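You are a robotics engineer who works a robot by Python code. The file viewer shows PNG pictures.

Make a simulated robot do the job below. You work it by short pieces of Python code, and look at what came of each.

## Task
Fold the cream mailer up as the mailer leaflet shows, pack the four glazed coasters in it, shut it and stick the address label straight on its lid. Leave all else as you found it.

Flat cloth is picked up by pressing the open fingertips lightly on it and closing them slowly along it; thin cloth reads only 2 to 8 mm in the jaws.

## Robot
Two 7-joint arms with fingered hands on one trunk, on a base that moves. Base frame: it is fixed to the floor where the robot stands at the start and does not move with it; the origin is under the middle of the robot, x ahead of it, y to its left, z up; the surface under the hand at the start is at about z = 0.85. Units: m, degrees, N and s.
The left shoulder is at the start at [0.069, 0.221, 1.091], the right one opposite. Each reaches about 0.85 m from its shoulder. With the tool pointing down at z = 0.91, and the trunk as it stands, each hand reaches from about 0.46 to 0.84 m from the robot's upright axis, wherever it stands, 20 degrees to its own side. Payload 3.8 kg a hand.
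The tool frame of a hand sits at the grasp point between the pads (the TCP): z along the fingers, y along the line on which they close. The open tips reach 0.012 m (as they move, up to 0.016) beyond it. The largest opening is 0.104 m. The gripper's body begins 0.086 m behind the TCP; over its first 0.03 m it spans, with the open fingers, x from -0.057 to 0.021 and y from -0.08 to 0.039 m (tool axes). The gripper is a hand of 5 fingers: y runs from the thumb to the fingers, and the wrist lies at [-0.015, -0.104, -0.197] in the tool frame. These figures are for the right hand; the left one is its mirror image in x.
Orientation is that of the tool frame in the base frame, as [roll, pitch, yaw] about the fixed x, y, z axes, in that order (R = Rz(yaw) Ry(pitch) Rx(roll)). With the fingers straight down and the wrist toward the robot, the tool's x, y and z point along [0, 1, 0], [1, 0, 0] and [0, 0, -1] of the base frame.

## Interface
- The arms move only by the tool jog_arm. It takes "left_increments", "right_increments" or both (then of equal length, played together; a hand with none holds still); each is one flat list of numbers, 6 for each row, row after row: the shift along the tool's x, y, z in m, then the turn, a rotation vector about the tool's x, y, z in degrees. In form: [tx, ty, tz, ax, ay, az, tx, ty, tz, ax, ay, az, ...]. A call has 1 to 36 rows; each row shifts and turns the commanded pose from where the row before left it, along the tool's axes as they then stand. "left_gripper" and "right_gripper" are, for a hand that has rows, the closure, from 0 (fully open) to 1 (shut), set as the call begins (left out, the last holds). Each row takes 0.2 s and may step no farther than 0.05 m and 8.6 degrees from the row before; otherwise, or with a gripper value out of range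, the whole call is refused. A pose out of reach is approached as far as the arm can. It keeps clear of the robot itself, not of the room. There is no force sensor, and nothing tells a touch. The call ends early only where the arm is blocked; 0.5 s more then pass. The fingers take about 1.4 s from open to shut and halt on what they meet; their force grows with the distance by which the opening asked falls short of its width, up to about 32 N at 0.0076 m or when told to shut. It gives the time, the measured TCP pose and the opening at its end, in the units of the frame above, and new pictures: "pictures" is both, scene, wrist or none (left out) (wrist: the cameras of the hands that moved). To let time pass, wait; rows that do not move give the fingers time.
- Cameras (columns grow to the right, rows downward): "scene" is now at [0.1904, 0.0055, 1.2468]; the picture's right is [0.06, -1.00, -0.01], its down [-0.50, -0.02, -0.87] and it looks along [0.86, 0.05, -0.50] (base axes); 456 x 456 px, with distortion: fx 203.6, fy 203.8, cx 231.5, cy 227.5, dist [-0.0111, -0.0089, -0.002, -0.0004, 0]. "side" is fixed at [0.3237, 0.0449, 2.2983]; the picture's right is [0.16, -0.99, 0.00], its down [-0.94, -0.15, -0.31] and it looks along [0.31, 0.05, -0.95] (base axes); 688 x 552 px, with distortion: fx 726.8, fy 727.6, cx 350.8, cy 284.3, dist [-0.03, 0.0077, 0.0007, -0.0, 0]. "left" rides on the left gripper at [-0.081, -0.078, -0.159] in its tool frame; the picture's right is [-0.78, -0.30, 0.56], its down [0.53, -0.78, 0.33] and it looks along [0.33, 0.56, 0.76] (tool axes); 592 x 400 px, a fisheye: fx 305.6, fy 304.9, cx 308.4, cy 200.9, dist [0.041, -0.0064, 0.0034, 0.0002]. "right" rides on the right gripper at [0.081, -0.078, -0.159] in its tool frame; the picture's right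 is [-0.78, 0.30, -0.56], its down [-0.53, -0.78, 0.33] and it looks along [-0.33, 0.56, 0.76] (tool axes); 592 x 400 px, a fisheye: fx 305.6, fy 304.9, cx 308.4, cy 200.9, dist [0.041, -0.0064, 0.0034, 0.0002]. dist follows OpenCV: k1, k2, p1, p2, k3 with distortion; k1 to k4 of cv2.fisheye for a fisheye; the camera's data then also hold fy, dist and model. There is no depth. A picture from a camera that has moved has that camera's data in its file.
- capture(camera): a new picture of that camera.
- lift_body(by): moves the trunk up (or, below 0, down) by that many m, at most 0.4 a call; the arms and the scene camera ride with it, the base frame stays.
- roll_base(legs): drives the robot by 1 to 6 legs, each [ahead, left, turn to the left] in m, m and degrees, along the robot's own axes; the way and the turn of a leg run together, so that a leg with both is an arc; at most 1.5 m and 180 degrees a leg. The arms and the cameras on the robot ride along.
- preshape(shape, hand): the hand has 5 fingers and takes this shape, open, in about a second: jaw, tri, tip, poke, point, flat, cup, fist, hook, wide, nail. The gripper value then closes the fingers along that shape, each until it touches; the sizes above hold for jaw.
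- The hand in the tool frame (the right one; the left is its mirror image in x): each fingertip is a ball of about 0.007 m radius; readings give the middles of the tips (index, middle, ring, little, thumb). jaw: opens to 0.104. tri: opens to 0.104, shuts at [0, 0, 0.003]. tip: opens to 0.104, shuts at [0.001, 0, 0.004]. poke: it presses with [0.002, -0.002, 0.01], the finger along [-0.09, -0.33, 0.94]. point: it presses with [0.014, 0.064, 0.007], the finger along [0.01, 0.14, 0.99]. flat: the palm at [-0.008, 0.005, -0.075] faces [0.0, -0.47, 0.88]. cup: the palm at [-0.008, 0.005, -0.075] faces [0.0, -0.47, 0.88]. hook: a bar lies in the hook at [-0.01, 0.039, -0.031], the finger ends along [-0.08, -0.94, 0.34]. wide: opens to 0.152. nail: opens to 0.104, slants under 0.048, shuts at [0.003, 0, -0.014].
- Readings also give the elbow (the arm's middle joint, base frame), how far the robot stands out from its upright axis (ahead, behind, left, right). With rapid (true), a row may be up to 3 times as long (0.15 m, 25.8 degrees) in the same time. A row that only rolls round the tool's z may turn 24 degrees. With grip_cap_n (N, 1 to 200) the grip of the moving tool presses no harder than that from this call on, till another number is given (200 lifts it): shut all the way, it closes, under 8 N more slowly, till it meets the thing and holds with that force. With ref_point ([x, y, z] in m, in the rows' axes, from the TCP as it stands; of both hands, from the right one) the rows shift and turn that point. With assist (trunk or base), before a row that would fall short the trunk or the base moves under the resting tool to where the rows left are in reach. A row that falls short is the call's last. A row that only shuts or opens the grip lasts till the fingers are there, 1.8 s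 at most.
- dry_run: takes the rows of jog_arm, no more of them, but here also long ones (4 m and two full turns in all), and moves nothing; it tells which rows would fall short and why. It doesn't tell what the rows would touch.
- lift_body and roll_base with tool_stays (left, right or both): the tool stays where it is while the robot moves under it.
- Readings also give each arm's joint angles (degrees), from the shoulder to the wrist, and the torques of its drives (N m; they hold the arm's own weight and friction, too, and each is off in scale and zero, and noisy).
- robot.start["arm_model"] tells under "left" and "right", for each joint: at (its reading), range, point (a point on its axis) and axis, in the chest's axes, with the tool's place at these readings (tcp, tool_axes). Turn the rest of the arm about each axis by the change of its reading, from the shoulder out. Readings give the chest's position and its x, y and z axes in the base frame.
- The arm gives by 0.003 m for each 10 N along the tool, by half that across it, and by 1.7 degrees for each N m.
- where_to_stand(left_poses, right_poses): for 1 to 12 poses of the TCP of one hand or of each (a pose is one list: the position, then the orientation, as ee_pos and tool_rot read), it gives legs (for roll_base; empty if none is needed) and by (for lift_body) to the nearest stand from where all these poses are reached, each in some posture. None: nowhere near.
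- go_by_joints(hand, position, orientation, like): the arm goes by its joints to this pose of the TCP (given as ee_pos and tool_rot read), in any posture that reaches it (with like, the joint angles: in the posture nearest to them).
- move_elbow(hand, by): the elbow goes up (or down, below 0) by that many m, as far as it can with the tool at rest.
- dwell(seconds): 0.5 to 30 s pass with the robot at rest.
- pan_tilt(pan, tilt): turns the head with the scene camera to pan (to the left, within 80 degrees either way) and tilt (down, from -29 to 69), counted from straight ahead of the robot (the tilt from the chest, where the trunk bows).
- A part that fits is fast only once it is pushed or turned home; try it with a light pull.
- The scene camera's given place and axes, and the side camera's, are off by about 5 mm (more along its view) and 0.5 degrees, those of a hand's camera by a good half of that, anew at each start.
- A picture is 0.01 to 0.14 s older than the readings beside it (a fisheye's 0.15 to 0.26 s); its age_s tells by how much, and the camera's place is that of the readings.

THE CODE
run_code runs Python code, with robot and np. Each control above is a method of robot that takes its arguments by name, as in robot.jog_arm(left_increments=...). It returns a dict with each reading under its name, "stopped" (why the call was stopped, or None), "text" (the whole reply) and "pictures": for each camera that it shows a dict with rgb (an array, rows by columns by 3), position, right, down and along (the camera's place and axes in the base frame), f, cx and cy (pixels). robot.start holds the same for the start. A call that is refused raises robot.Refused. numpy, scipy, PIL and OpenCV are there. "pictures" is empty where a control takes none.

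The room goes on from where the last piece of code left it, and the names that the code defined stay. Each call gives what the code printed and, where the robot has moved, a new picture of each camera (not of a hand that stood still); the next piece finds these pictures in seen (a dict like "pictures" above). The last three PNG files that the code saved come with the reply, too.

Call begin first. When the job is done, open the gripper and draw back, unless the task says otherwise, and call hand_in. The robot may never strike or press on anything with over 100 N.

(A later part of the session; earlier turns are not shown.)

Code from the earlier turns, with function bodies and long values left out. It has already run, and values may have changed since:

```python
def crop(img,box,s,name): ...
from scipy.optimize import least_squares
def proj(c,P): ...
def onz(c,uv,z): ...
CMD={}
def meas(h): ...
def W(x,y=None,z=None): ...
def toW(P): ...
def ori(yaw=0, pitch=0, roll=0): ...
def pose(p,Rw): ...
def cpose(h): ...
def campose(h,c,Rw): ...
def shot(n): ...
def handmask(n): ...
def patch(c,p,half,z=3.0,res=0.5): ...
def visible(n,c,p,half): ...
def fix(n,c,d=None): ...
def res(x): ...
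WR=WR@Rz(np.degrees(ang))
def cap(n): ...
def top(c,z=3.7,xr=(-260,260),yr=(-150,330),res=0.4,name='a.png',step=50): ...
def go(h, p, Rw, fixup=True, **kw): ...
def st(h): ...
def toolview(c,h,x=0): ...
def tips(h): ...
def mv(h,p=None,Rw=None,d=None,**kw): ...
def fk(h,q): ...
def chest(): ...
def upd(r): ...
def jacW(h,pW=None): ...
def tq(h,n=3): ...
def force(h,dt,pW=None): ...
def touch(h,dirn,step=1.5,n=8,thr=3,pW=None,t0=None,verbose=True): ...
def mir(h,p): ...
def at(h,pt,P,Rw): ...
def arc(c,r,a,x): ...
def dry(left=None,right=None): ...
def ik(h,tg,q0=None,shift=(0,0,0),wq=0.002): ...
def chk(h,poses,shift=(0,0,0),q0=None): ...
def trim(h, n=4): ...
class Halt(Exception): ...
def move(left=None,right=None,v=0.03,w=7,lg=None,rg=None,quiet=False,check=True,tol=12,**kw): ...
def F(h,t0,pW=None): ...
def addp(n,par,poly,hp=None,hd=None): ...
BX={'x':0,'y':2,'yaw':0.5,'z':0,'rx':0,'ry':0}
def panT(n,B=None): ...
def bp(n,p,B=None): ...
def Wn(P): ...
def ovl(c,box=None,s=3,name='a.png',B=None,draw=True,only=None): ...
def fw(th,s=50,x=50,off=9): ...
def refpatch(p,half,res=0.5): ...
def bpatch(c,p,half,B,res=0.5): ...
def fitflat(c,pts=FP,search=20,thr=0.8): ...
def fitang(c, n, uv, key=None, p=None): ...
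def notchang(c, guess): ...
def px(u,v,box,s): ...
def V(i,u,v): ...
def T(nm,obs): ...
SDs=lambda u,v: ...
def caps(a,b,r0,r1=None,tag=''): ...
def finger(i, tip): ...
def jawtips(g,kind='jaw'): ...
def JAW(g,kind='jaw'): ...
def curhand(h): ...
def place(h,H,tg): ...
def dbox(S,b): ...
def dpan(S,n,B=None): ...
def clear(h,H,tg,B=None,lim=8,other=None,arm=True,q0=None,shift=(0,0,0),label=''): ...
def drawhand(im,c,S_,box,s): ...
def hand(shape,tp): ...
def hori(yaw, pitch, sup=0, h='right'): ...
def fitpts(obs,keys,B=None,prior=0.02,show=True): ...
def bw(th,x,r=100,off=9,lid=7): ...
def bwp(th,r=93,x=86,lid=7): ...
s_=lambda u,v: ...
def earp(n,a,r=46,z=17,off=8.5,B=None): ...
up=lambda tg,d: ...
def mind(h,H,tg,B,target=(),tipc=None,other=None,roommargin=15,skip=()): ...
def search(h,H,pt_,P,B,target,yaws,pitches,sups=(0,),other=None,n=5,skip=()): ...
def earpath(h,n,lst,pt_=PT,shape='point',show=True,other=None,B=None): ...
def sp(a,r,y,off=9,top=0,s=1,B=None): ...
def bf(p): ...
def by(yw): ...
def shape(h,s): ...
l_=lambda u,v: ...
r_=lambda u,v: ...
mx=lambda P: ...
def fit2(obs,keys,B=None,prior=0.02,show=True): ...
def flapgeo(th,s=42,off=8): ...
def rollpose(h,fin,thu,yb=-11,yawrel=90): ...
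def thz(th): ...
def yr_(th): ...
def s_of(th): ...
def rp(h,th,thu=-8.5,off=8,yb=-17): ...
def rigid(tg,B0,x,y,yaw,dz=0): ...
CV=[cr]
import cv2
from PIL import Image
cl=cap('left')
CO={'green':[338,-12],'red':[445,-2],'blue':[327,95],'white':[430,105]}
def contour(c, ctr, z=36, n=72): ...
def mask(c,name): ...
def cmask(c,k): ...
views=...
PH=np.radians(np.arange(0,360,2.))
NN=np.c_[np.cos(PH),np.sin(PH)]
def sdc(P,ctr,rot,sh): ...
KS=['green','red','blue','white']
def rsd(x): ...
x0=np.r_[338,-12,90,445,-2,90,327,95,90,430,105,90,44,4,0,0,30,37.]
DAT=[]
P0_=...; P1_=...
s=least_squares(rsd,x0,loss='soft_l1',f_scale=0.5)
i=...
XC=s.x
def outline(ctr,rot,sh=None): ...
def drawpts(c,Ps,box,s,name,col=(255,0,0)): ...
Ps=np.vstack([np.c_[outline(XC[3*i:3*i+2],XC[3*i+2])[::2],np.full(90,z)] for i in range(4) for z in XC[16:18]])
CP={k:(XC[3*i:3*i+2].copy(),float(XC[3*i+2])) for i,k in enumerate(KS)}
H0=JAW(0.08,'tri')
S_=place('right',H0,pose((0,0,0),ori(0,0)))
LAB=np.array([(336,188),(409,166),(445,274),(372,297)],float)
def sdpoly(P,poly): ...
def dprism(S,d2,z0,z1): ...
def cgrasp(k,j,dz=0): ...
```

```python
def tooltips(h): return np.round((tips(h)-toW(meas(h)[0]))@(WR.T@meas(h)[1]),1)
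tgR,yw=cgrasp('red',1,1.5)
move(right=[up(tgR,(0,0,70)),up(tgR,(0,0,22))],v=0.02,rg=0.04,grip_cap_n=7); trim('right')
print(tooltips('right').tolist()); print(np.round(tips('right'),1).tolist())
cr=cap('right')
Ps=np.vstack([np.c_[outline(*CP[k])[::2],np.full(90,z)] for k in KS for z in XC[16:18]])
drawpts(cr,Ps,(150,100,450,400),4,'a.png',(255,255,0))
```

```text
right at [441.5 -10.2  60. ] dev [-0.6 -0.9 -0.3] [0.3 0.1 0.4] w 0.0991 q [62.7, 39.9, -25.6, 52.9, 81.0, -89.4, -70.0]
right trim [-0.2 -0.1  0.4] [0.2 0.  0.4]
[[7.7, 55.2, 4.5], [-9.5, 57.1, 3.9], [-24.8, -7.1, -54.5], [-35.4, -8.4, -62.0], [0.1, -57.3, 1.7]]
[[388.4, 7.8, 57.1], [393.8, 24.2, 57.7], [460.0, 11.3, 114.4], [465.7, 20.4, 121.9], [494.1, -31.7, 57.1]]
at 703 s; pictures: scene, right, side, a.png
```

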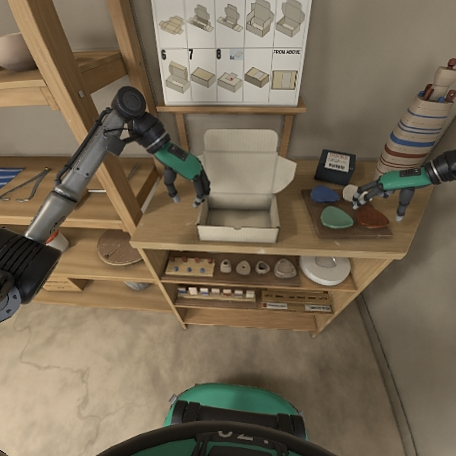

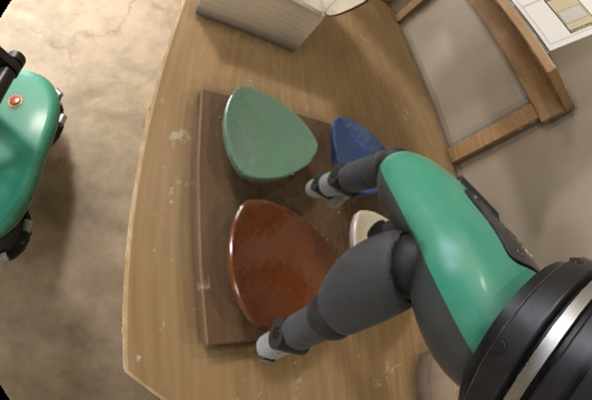

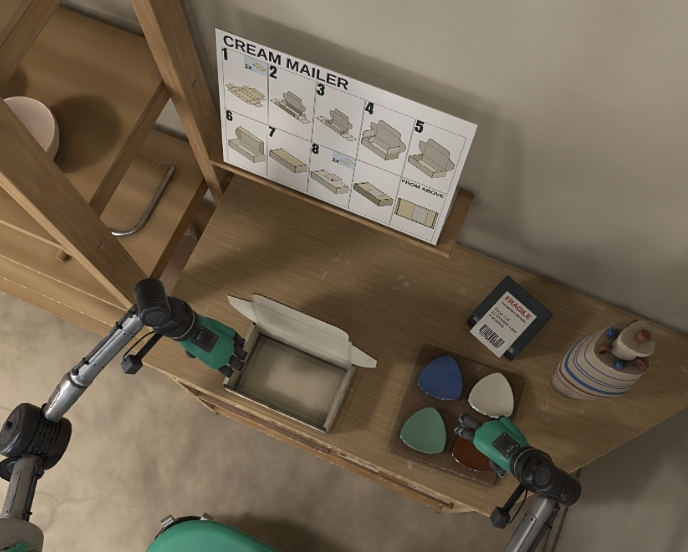

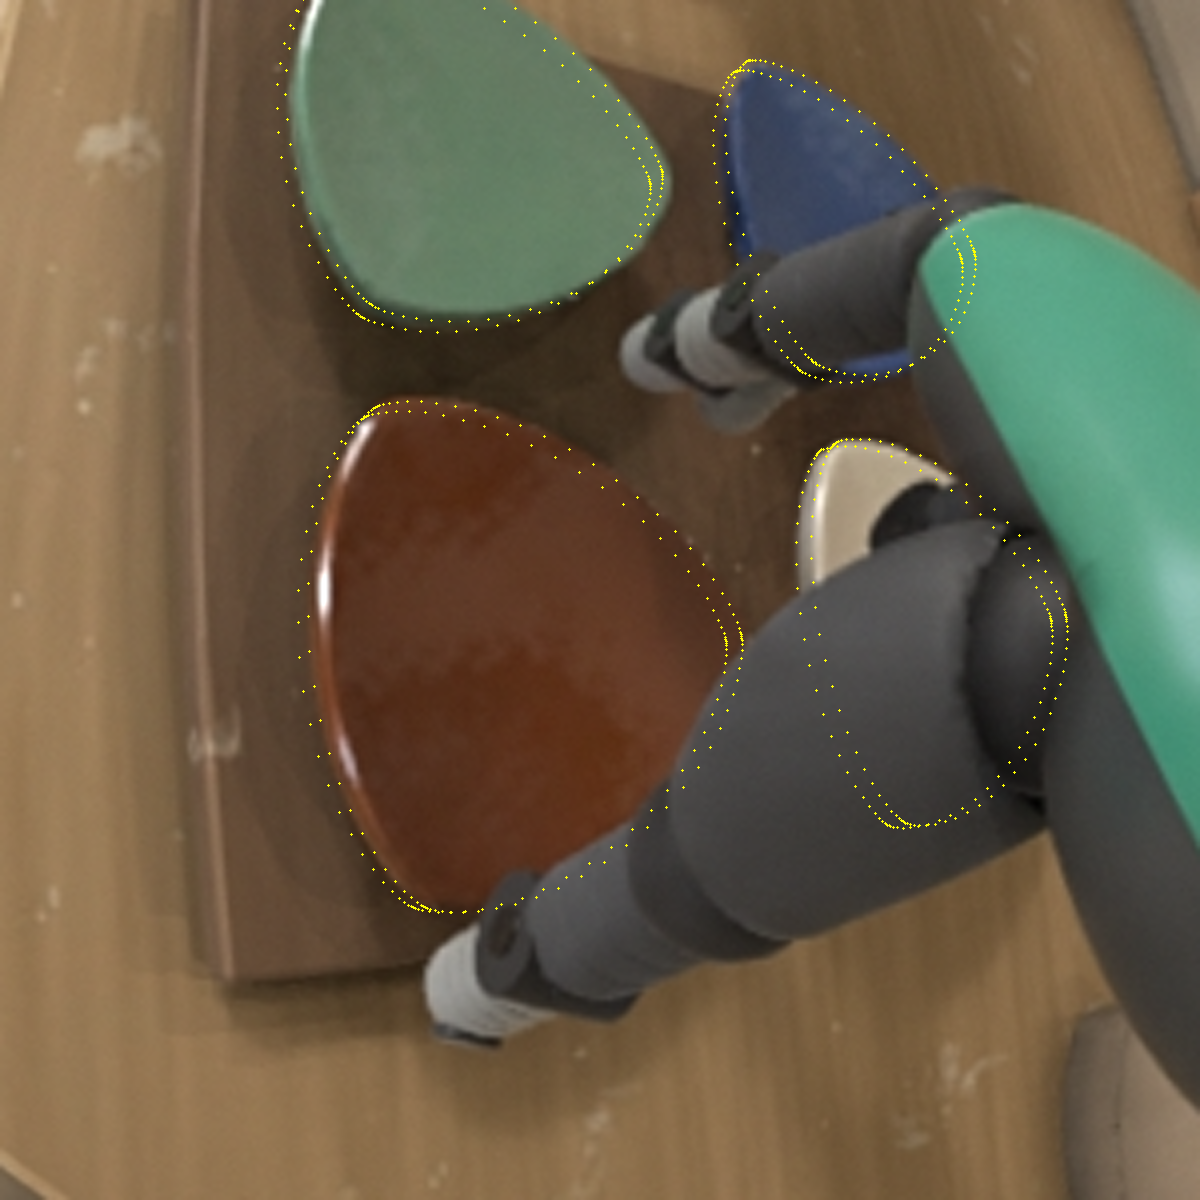

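```python
t0r_=tq('right')
move(right=up(CMD['right'],(0,0.5,-22)),v=0.006); print(F('right',t0r_)); print(np.round(tips('right'),1).tolist())
cr0=cap('right')
move(right=CMD['right'],rg=0.3,grip_cap_n=7); upd(robot.dwell(seconds=1.2)); st('right'); print(tooltips('right').tolist())
cr=cap('right')
drawpts(cr0,Ps,(150,100,450,400),4,'a.png',(255,255,0)); drawpts(cr,Ps,(150,100,450,400),4,'b.png',(255,255,0))
```

```text
right at [442.2  -7.4  36.6] dev [ 0.2  1.4 -1.7] [-0.2 -0.  -0.1] w 0.0991 q [61.7, 38.8, -25.7, 50.6, 80.4, -87.7, -71.6]
[-0.   0.   0.1]
[[388.7, 8.4, 33.5], [394.0, 24.8, 34.1], [460.2, 11.9, 90.8], [465.9, 21.0, 98.3], [494.3, -31.1, 33.5]]
right at [442.5  -7.5  36.6] dev [ 0.4  1.3 -1.7] [-0.2 -0.  -0.1] w 0.0873 q [61.7, 38.9, -25.7, 50.6, 80.4, -87.8, -71.6]
right at [442.4  -7.5  36.6] dev [ 0.3  1.3 -1.7] [-0.3  0.  -0.1] w 0.0873 q [61.7, 38.9, -25.7, 50.6, 80.4, -87.8, -71.6]
[[8.8, 50.9, 4.6], [-9.5, 47.7, 3.7], [-24.9, -4.2, -66.0], [-36.8, -4.4, -70.6], [0.4, -48.9, 3.4]]
at 708 s; pictures: scene, right, side, a.png, b.png
```

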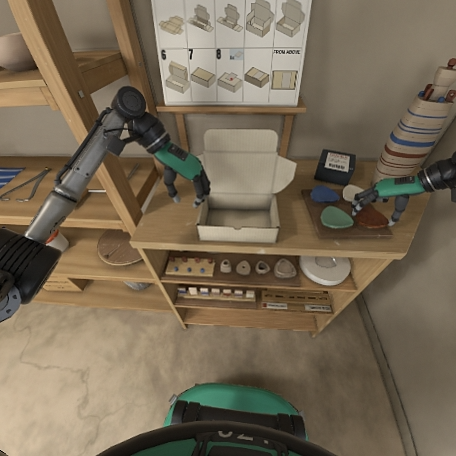

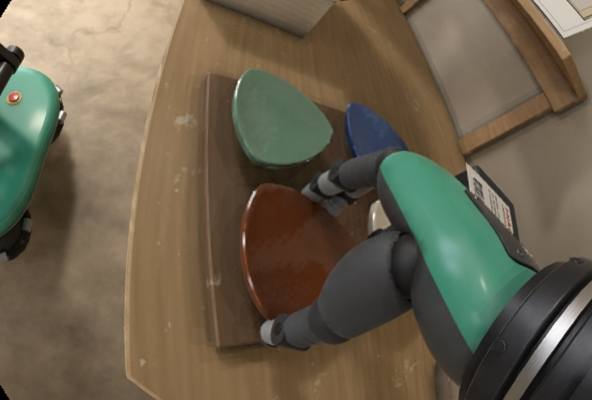

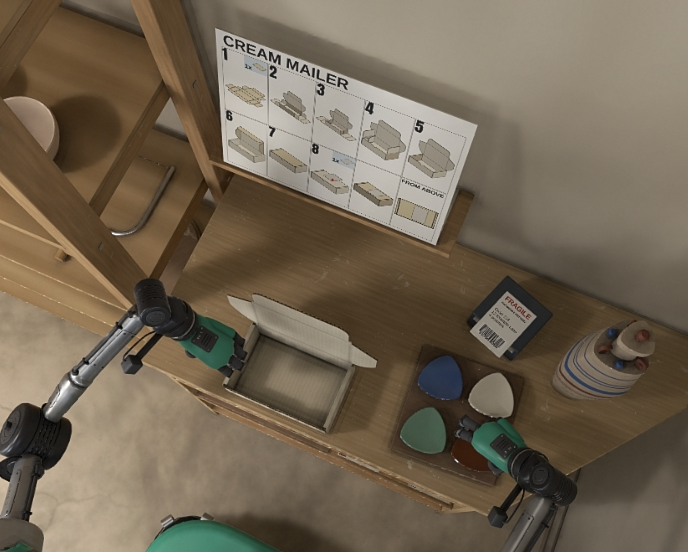

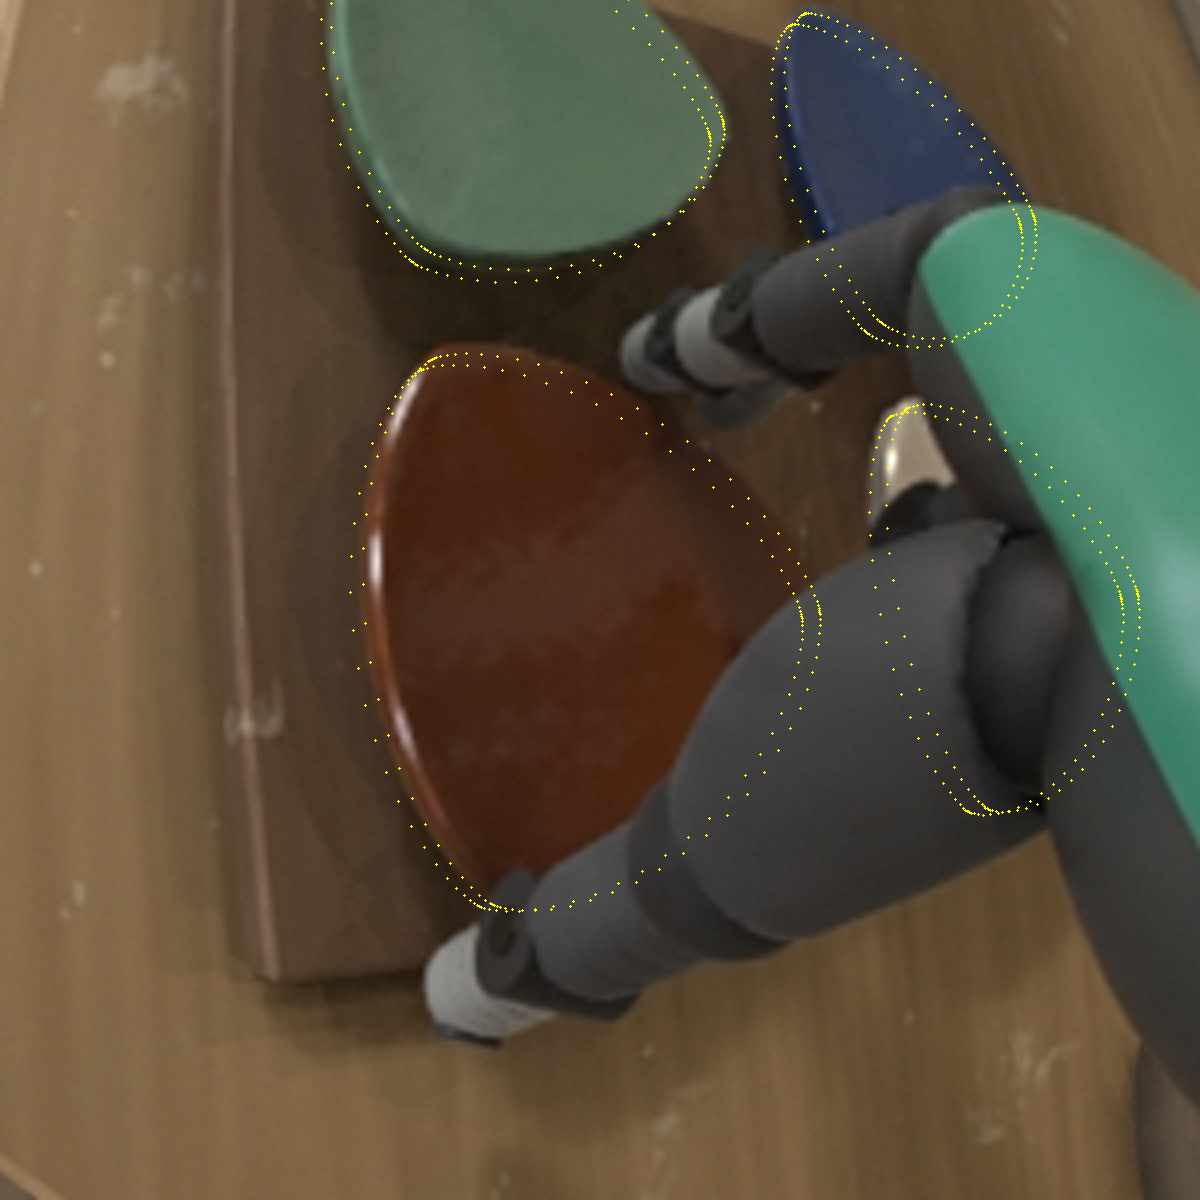

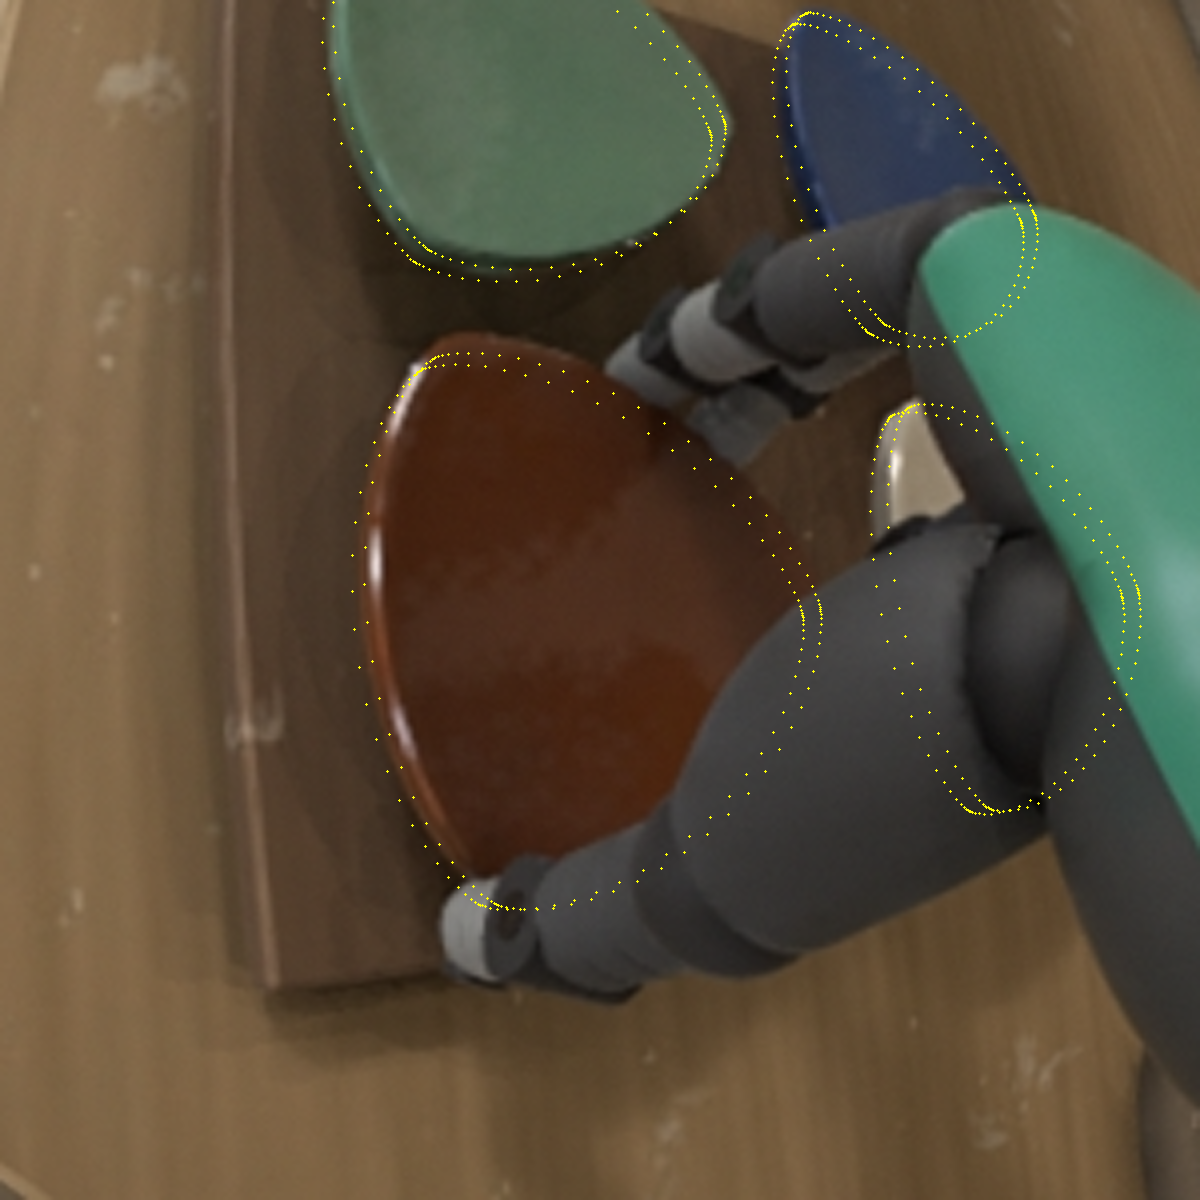

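```python
move(right=CMD['right'],rg=0.3,grip_cap_n=10); upd(robot.dwell(seconds=0.5))
cr0=cap('right')
move(right=up(CMD['right'],(0,0,10)),v=0.003); upd(robot.dwell(seconds=1.0)); st('right'); print(tooltips('right').tolist())
cr=cap('right'); cl=cap('left')
crop(cr0['rgb'],(200,150,400,370),5,'a.png'); crop(cr['rgb'],(200,150,400,370),5,'b.png'); crop(cl['rgb'],(140,0,260,130),8,'c.png')
```

```text
right at [442.5  -7.5  36.6] dev [ 0.4  1.3 -1.7] [-0.2 -0.  -0.1] w 0.0871 q [61.7, 38.9, -25.7, 50.6, 80.4, -87.8, -71.6]
right at [442.8  -8.8  48.1] dev [ 0.8  0.  -0.2] [-0.2 -0.  -0.1] w 0.0617 q [62.3, 39.2, -25.5, 51.6, 80.4, -88.7, -70.5]
right at [443.2  -8.9  48. ] dev [ 1.1 -0.1 -0.3] [-0.2 -0.  -0.1] w 0.0736 q [62.3, 39.2, -25.5, 51.6, 80.4, -88.7, -70.6]
[[9.1, 43.2, 4.3], [-9.2, 42.8, 3.9], [-24.7, -6.7, -55.3], [-35.6, -7.8, -61.9], [0.4, -46.9, 3.1]]
at 712 s; pictures: scene, right, side, a.png, b.png, c.png
```

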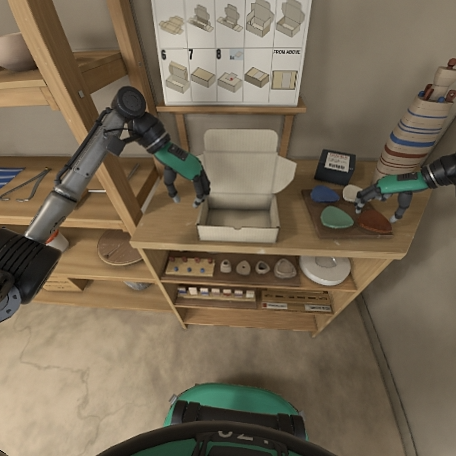

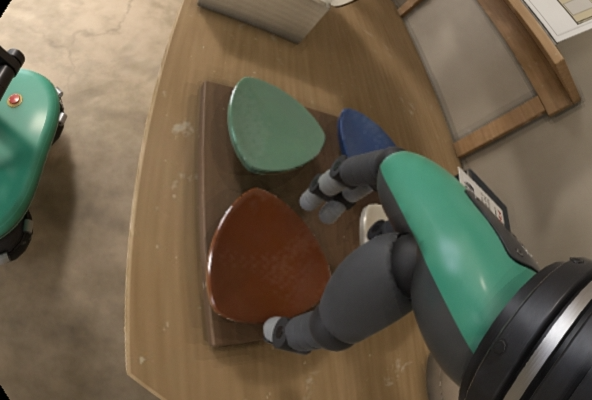

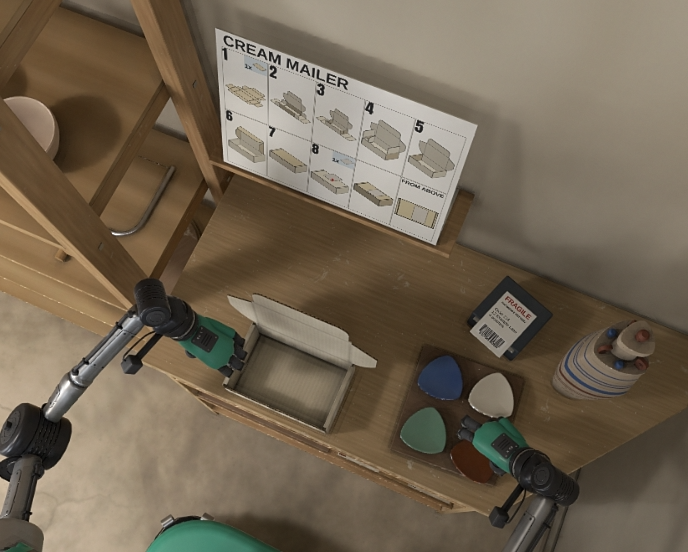

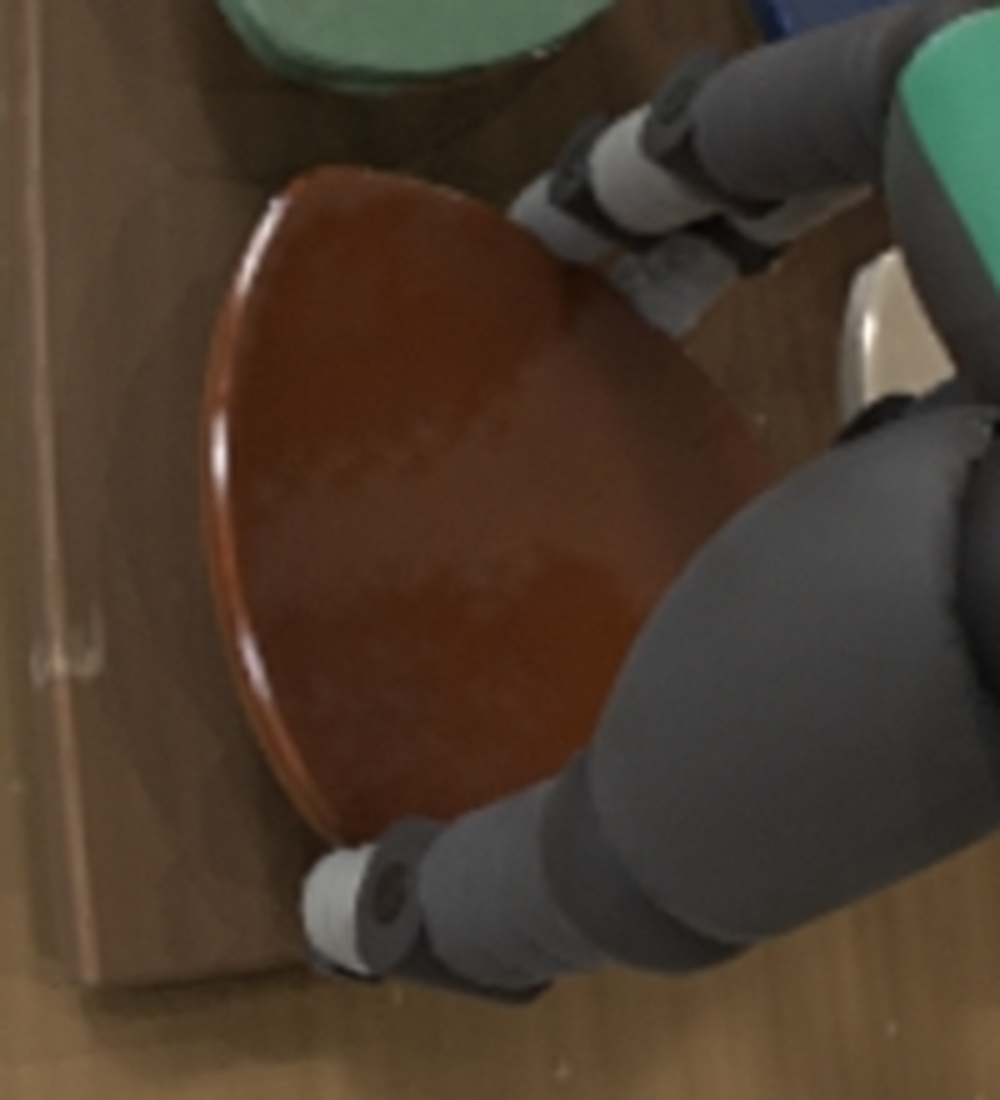

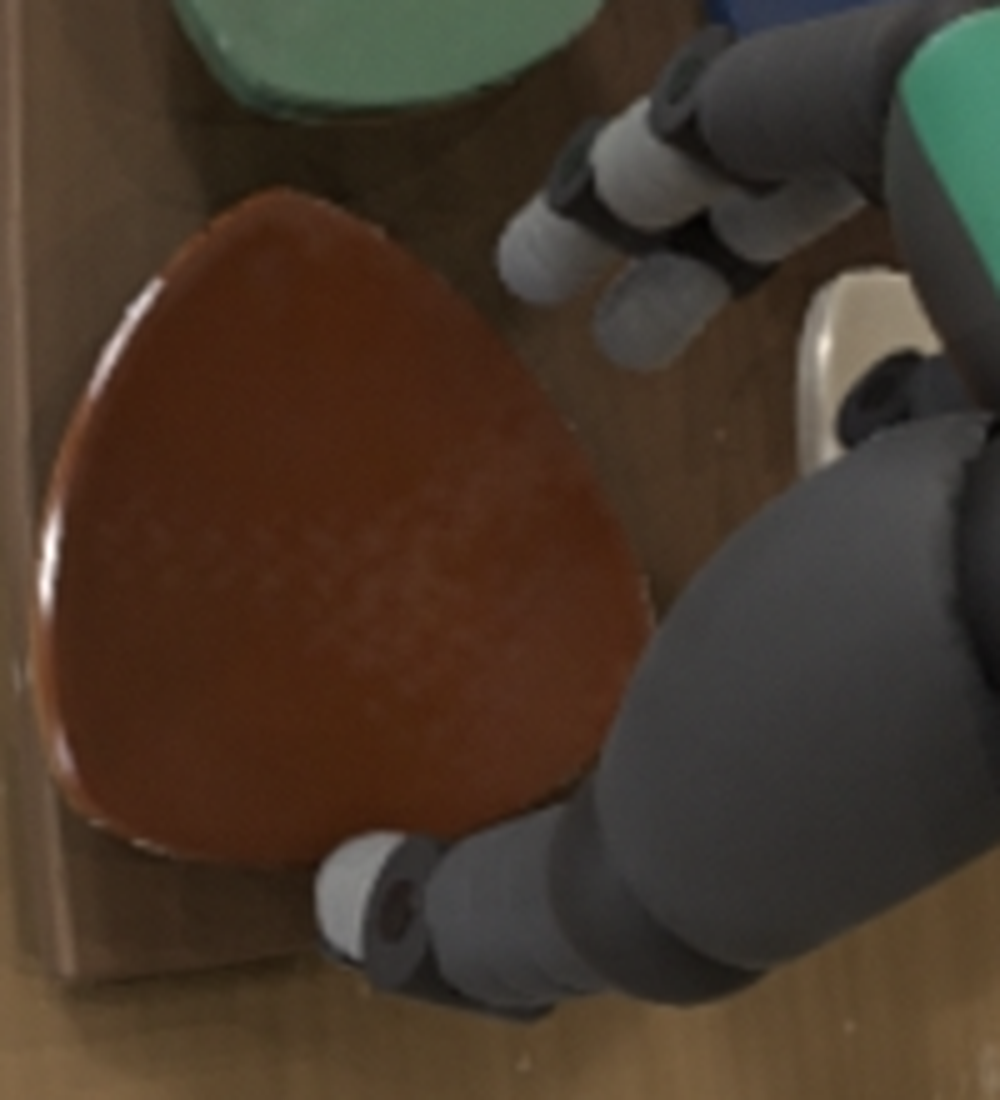

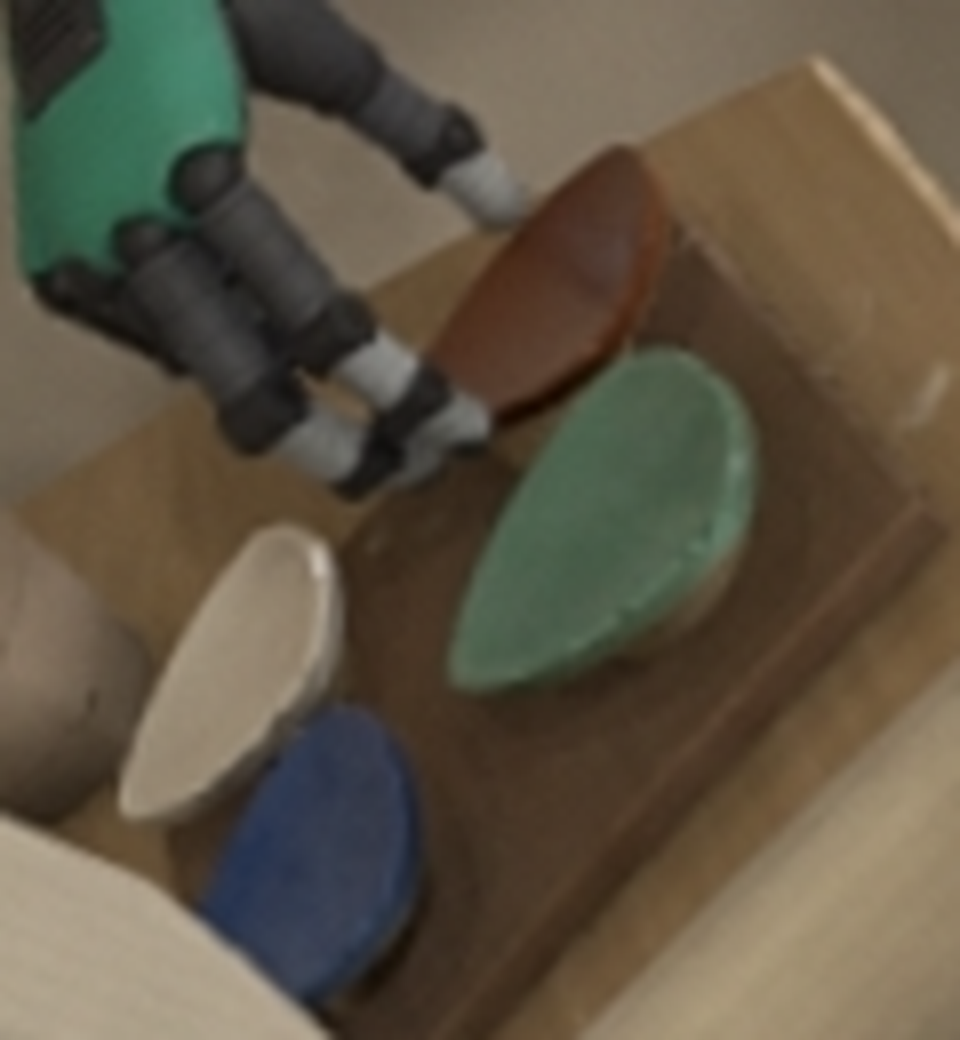

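```python
move(right=up(CMD['right'],(0,0,25)),v=0.005)
CV=[cap('right')]
move(right=pose((470,-60,120),ori(10,0)),v=0.03,rg=0.04); upd(robot.dwell(seconds=0.4)); CV.append(cap('right'))
move(right=pose((455,20,130),ori(25,0)),v=0.03); upd(robot.dwell(seconds=0.4)); CV.append(cap('right'))
cs=cap('side'); cl=cap('left')
def fitco(views,ks,show=True):
    D=[]
    for vn,c,kk in views:
        for k in kk:
            uv=cmask(c,k)
            if uv is None: print(vn,k,'none'); continue
            P0_=np.array([np.ravel(toW(np.ravel(onz(c,u,0.85)))) for u in uv]); P1_=np.array([np.ravel(toW(np.ravel(onz(c,u,0.90)))) for u in uv])
            D.append((vn,k,P0_[:,:2],(P1_-P0_)[:,:2]/50))
    out={}
    for k in ks:
        def rs(x): return np.concatenate([np.min([sdc(p0+dp*z,x[:2],x[2],XC[12:16]) for z in np.linspace(x[3]-2.5,x[3]+2.5,3)],0) for vn,k2,p0,dp in D if k2==k])
        best=min([least_squares(rs,np.r_[CO[k],r0,34.5],loss='soft_l1',f_scale=0.5) for r0 in (60,100,140)],key=lambda s:s.cost)
        out[k]=best.x; 
        if show: print(k,np.round(best.x,1),round(best.fun.std(),2))
    return out
CO.update(red=[438,-22],green=[334,-18],blue=[323,90],white=[427,101])
o_=fitco([('c1',CV[1],['red','green','blue']),('c2',CV[2],['red','green','blue','white'])],KS[:3])
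ovl(CV[1],(90,40,390,340),4,'a.png',draw=False); crop(cl['rgb'],(140,0,260,130),8,'c.png')
```

```text
right at [442.2  -7.3  73.1] dev [ 0.2  1.5 -0.2] [-0.2 -0.  -0.1] w 0.0715 q [64.2, 39.7, -25.2, 52.8, 80.3, -90.9, -68.5]
right at [468.8 -58.2 121.9] dev [-1.2  1.8  1.9] [ 0.2  0.1 -0.1] w 0.0965 q [40.2, 61.6, -16.3, 98.2, 64.4, -74.8, 5.6]
Traceback (most recent call last):
  File "code129", line 3, in <module>
    move(right=pose((470,-60,120),ori(10,0)),v=0.03,rg=0.04); upd(robot.dwell(seconds=0.4)); CV.append(cap('right'))
                                                                  ~~~~~~~~~~~^^^^^^^^^^^^^
Refused: 0.4 is not a number from 0.5 to 30
at 715 s; pictures: scene, right, side
```

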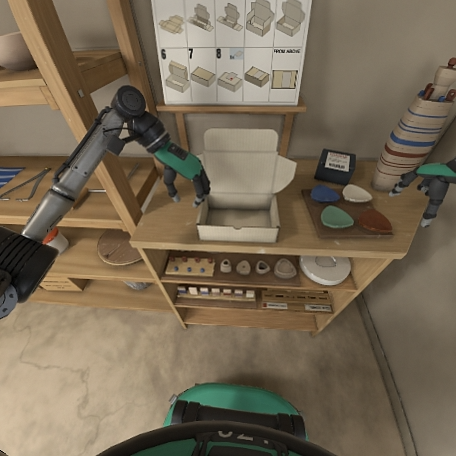

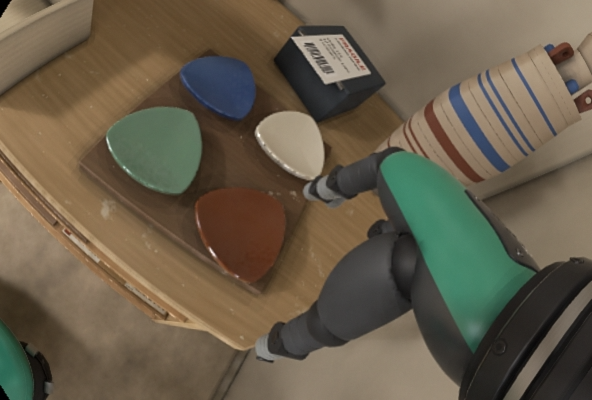

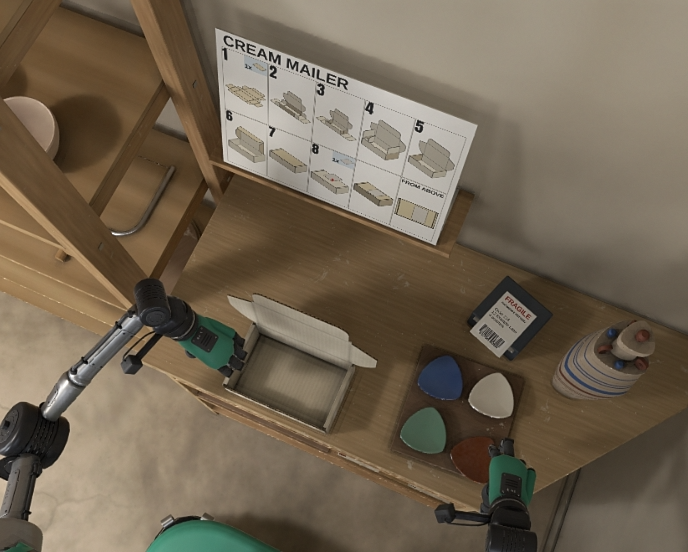

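```python
def wait(s=0.5): return upd(robot.dwell(seconds=s))
CV.append(cap('right'))
move(right=pose((480,-5,130),ori(25,0)),v=0.03); wait(); CV.append(cap('right'))
cs=cap('side'); cl=cap('left')
def fitco(views,ks,show=True):
    D=[]
    for vn,c,kk in views:
        for k in kk:
            uv=cmask(c,k)
            if uv is None: print(vn,k,'none'); continue
            P0_=np.array([np.ravel(toW(np.ravel(onz(c,u,0.85)))) for u in uv]); P1_=np.array([np.ravel(toW(np.ravel(onz(c,u,0.90)))) for u in uv])
            D.append((vn,k,P0_[:,:2],(P1_-P0_)[:,:2]/50))
    out={}
    for k in ks:
        def rs(x): return np.concatenate([np.min([sdc(p0+dp*z,x[:2],x[2],XC[12:16]) for z in np.linspace(x[3]-2.5,x[3]+2.5,3)],0) for vn,k2,p0,dp in D if k2==k])
        best=min([least_squares(rs,np.r_[CO[k],r0,34.5],loss='soft_l1',f_scale=0.5) for r0 in (60,100,140)],key=lambda s:s.cost)
        out[k]=best.x; 
        if show: print(k,np.round(best.x,1),round(best.fun.std(),2))
    return out
CO.update(red=[438,-22],green=[334,-18],blue=[323,90],white=[427,101])
o_=fitco([('c1',CV[1],KS),('c2',CV[2],KS)],KS)
Ps=np.vstack([np.c_[outline(o_[k][:2],o_[k][2])[::2],np.full(90,o_[k][3]+z)] for k in KS for z in (-2.5,2.5)])
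drawpts(CV[2],Ps,(40,60,340,360),4,'a.png',(255,255,0)); drawpts(cl,Ps,(140,0,260,130),8,'c.png',(255,255,0))
```

```text
right at [478.4  -2.9 129.6] dev [-1.6  2.1 -0.4] [-0.5  0.1 -0.2] w 0.0965 q [58.0, 50.1, -23.0, 74.7, 68.6, -79.6, -21.1]
green [334.5 -17.3  96.   34.4] 0.4
red [441.9 -22.6  72.6  33.7] 0.37
blue [323.8  90.   95.7  34.4] 0.41
white [427.3 101.2  95.9  34.2] 0.56
at 717 s; pictures: scene, right, side, a.png, c.png
```

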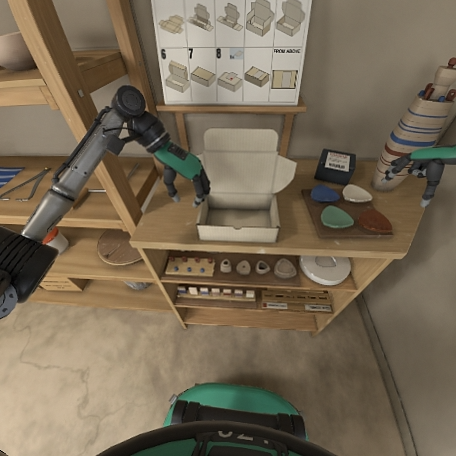

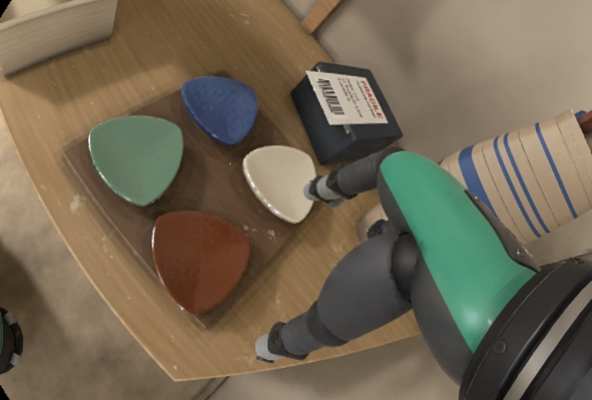

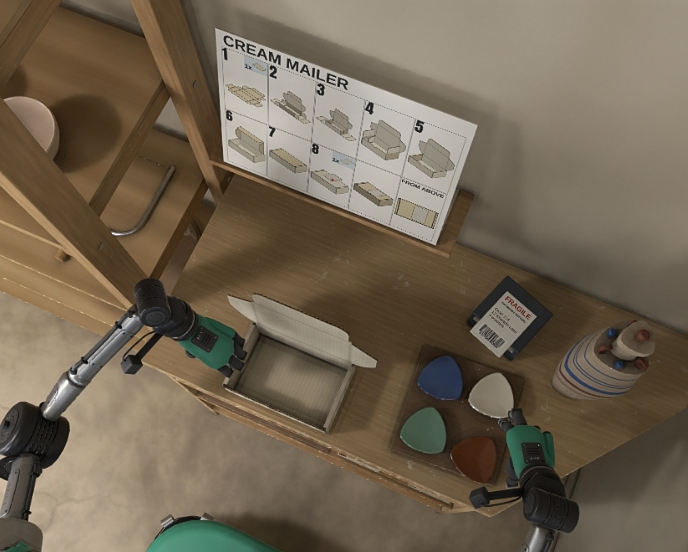

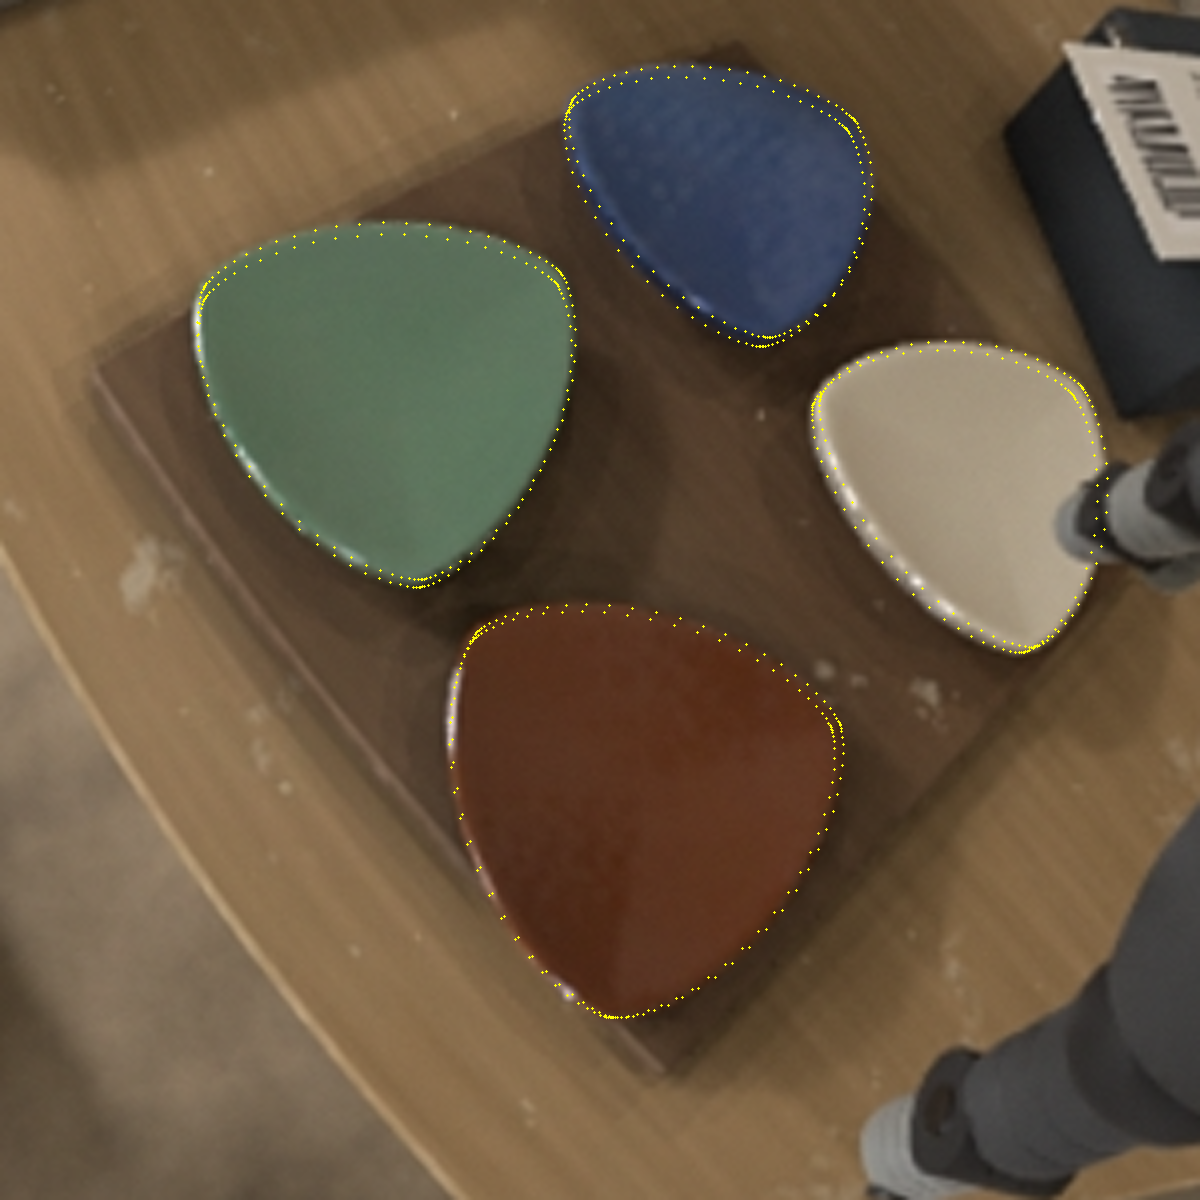

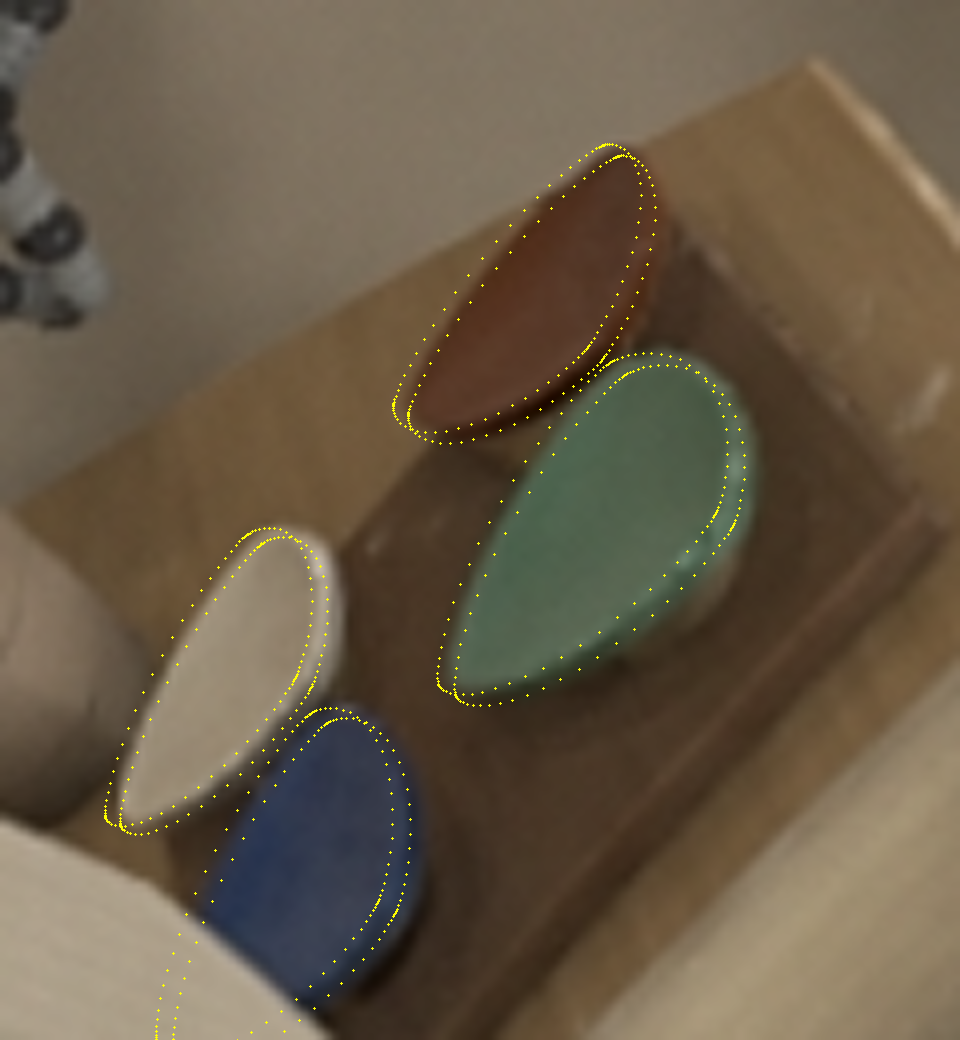

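```python
CP.update({k:(o_[k][:2].copy(),float(o_[k][2])) for k in KS})
def cgrasp(k,j,dz=0,dyaw=0):
    ctr,rot=CP[k]; yaw=rot-90+60*j+dyaw; d=np.array([np.cos(np.radians(yaw+90)),np.sin(np.radians(yaw+90))])
    off=(4.62-1.6) if j%2==0 else -4.62
    return pose(np.r_[ctr+off*d,34.5+3.3+dz],ori(yaw,0.8)),yaw
tgR,yw=cgrasp('red',0); print(yw); clear('right',H0,tgR,BX,lim=-50)
move(right=[up(tgR,(0,0,60)),up(tgR,(0,0,18))],v=0.02,rg=0.06); trim('right')
t0r_=tq('right')
move(right=up(CMD['right'],(0,0,-18)),v=0.005); print(F('right',t0r_)); print(np.round(tips('right'),1).tolist())
cr0=cap('right')
Ps=np.vstack([np.c_[outline(*CP[k])[::2],np.full(90,z)] for k in KS for z in XC[16:18]])
drawpts(cr0,Ps,(180,120,430,390),4,'a.png',(255,255,0))
cs=cap('side'); drawpts(cs,Ps,(430,400,530,520),9,'b.png',(255,255,0))
```

```text
-17.361363136449
 r [443, -20, 38] q[38, 45, -21, 95, 31, -77, 35] 
right at [442.7 -18.8  57.4] dev [-0.1  0.9  1.6] [0.  0.1 0.1] w 0.0973 q [42.9, 50.1, -26.8, 96.0, 35.6, -77.4, 38.6]
right trim [-0.6  0.9  0.2] [0.  0.1 0.1]
right at [443.5 -21.1  37.7] dev [ 0.6 -1.5 -0.1] [0.  0.1 0.1] w 0.0973 q [40.9, 49.9, -27.0, 95.4, 34.5, -75.0, 39.0]
[-0.2 -0.6  0. ]
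[[452.2, 31.7, 33.6], [468.5, 29.5, 34.6], [464.9, -35.6, 92.9], [475.0, -40.0, 99.4], [426.8, -75.2, 35.0]]
at 725 s; pictures: scene, right, side, a.png, b.png
```

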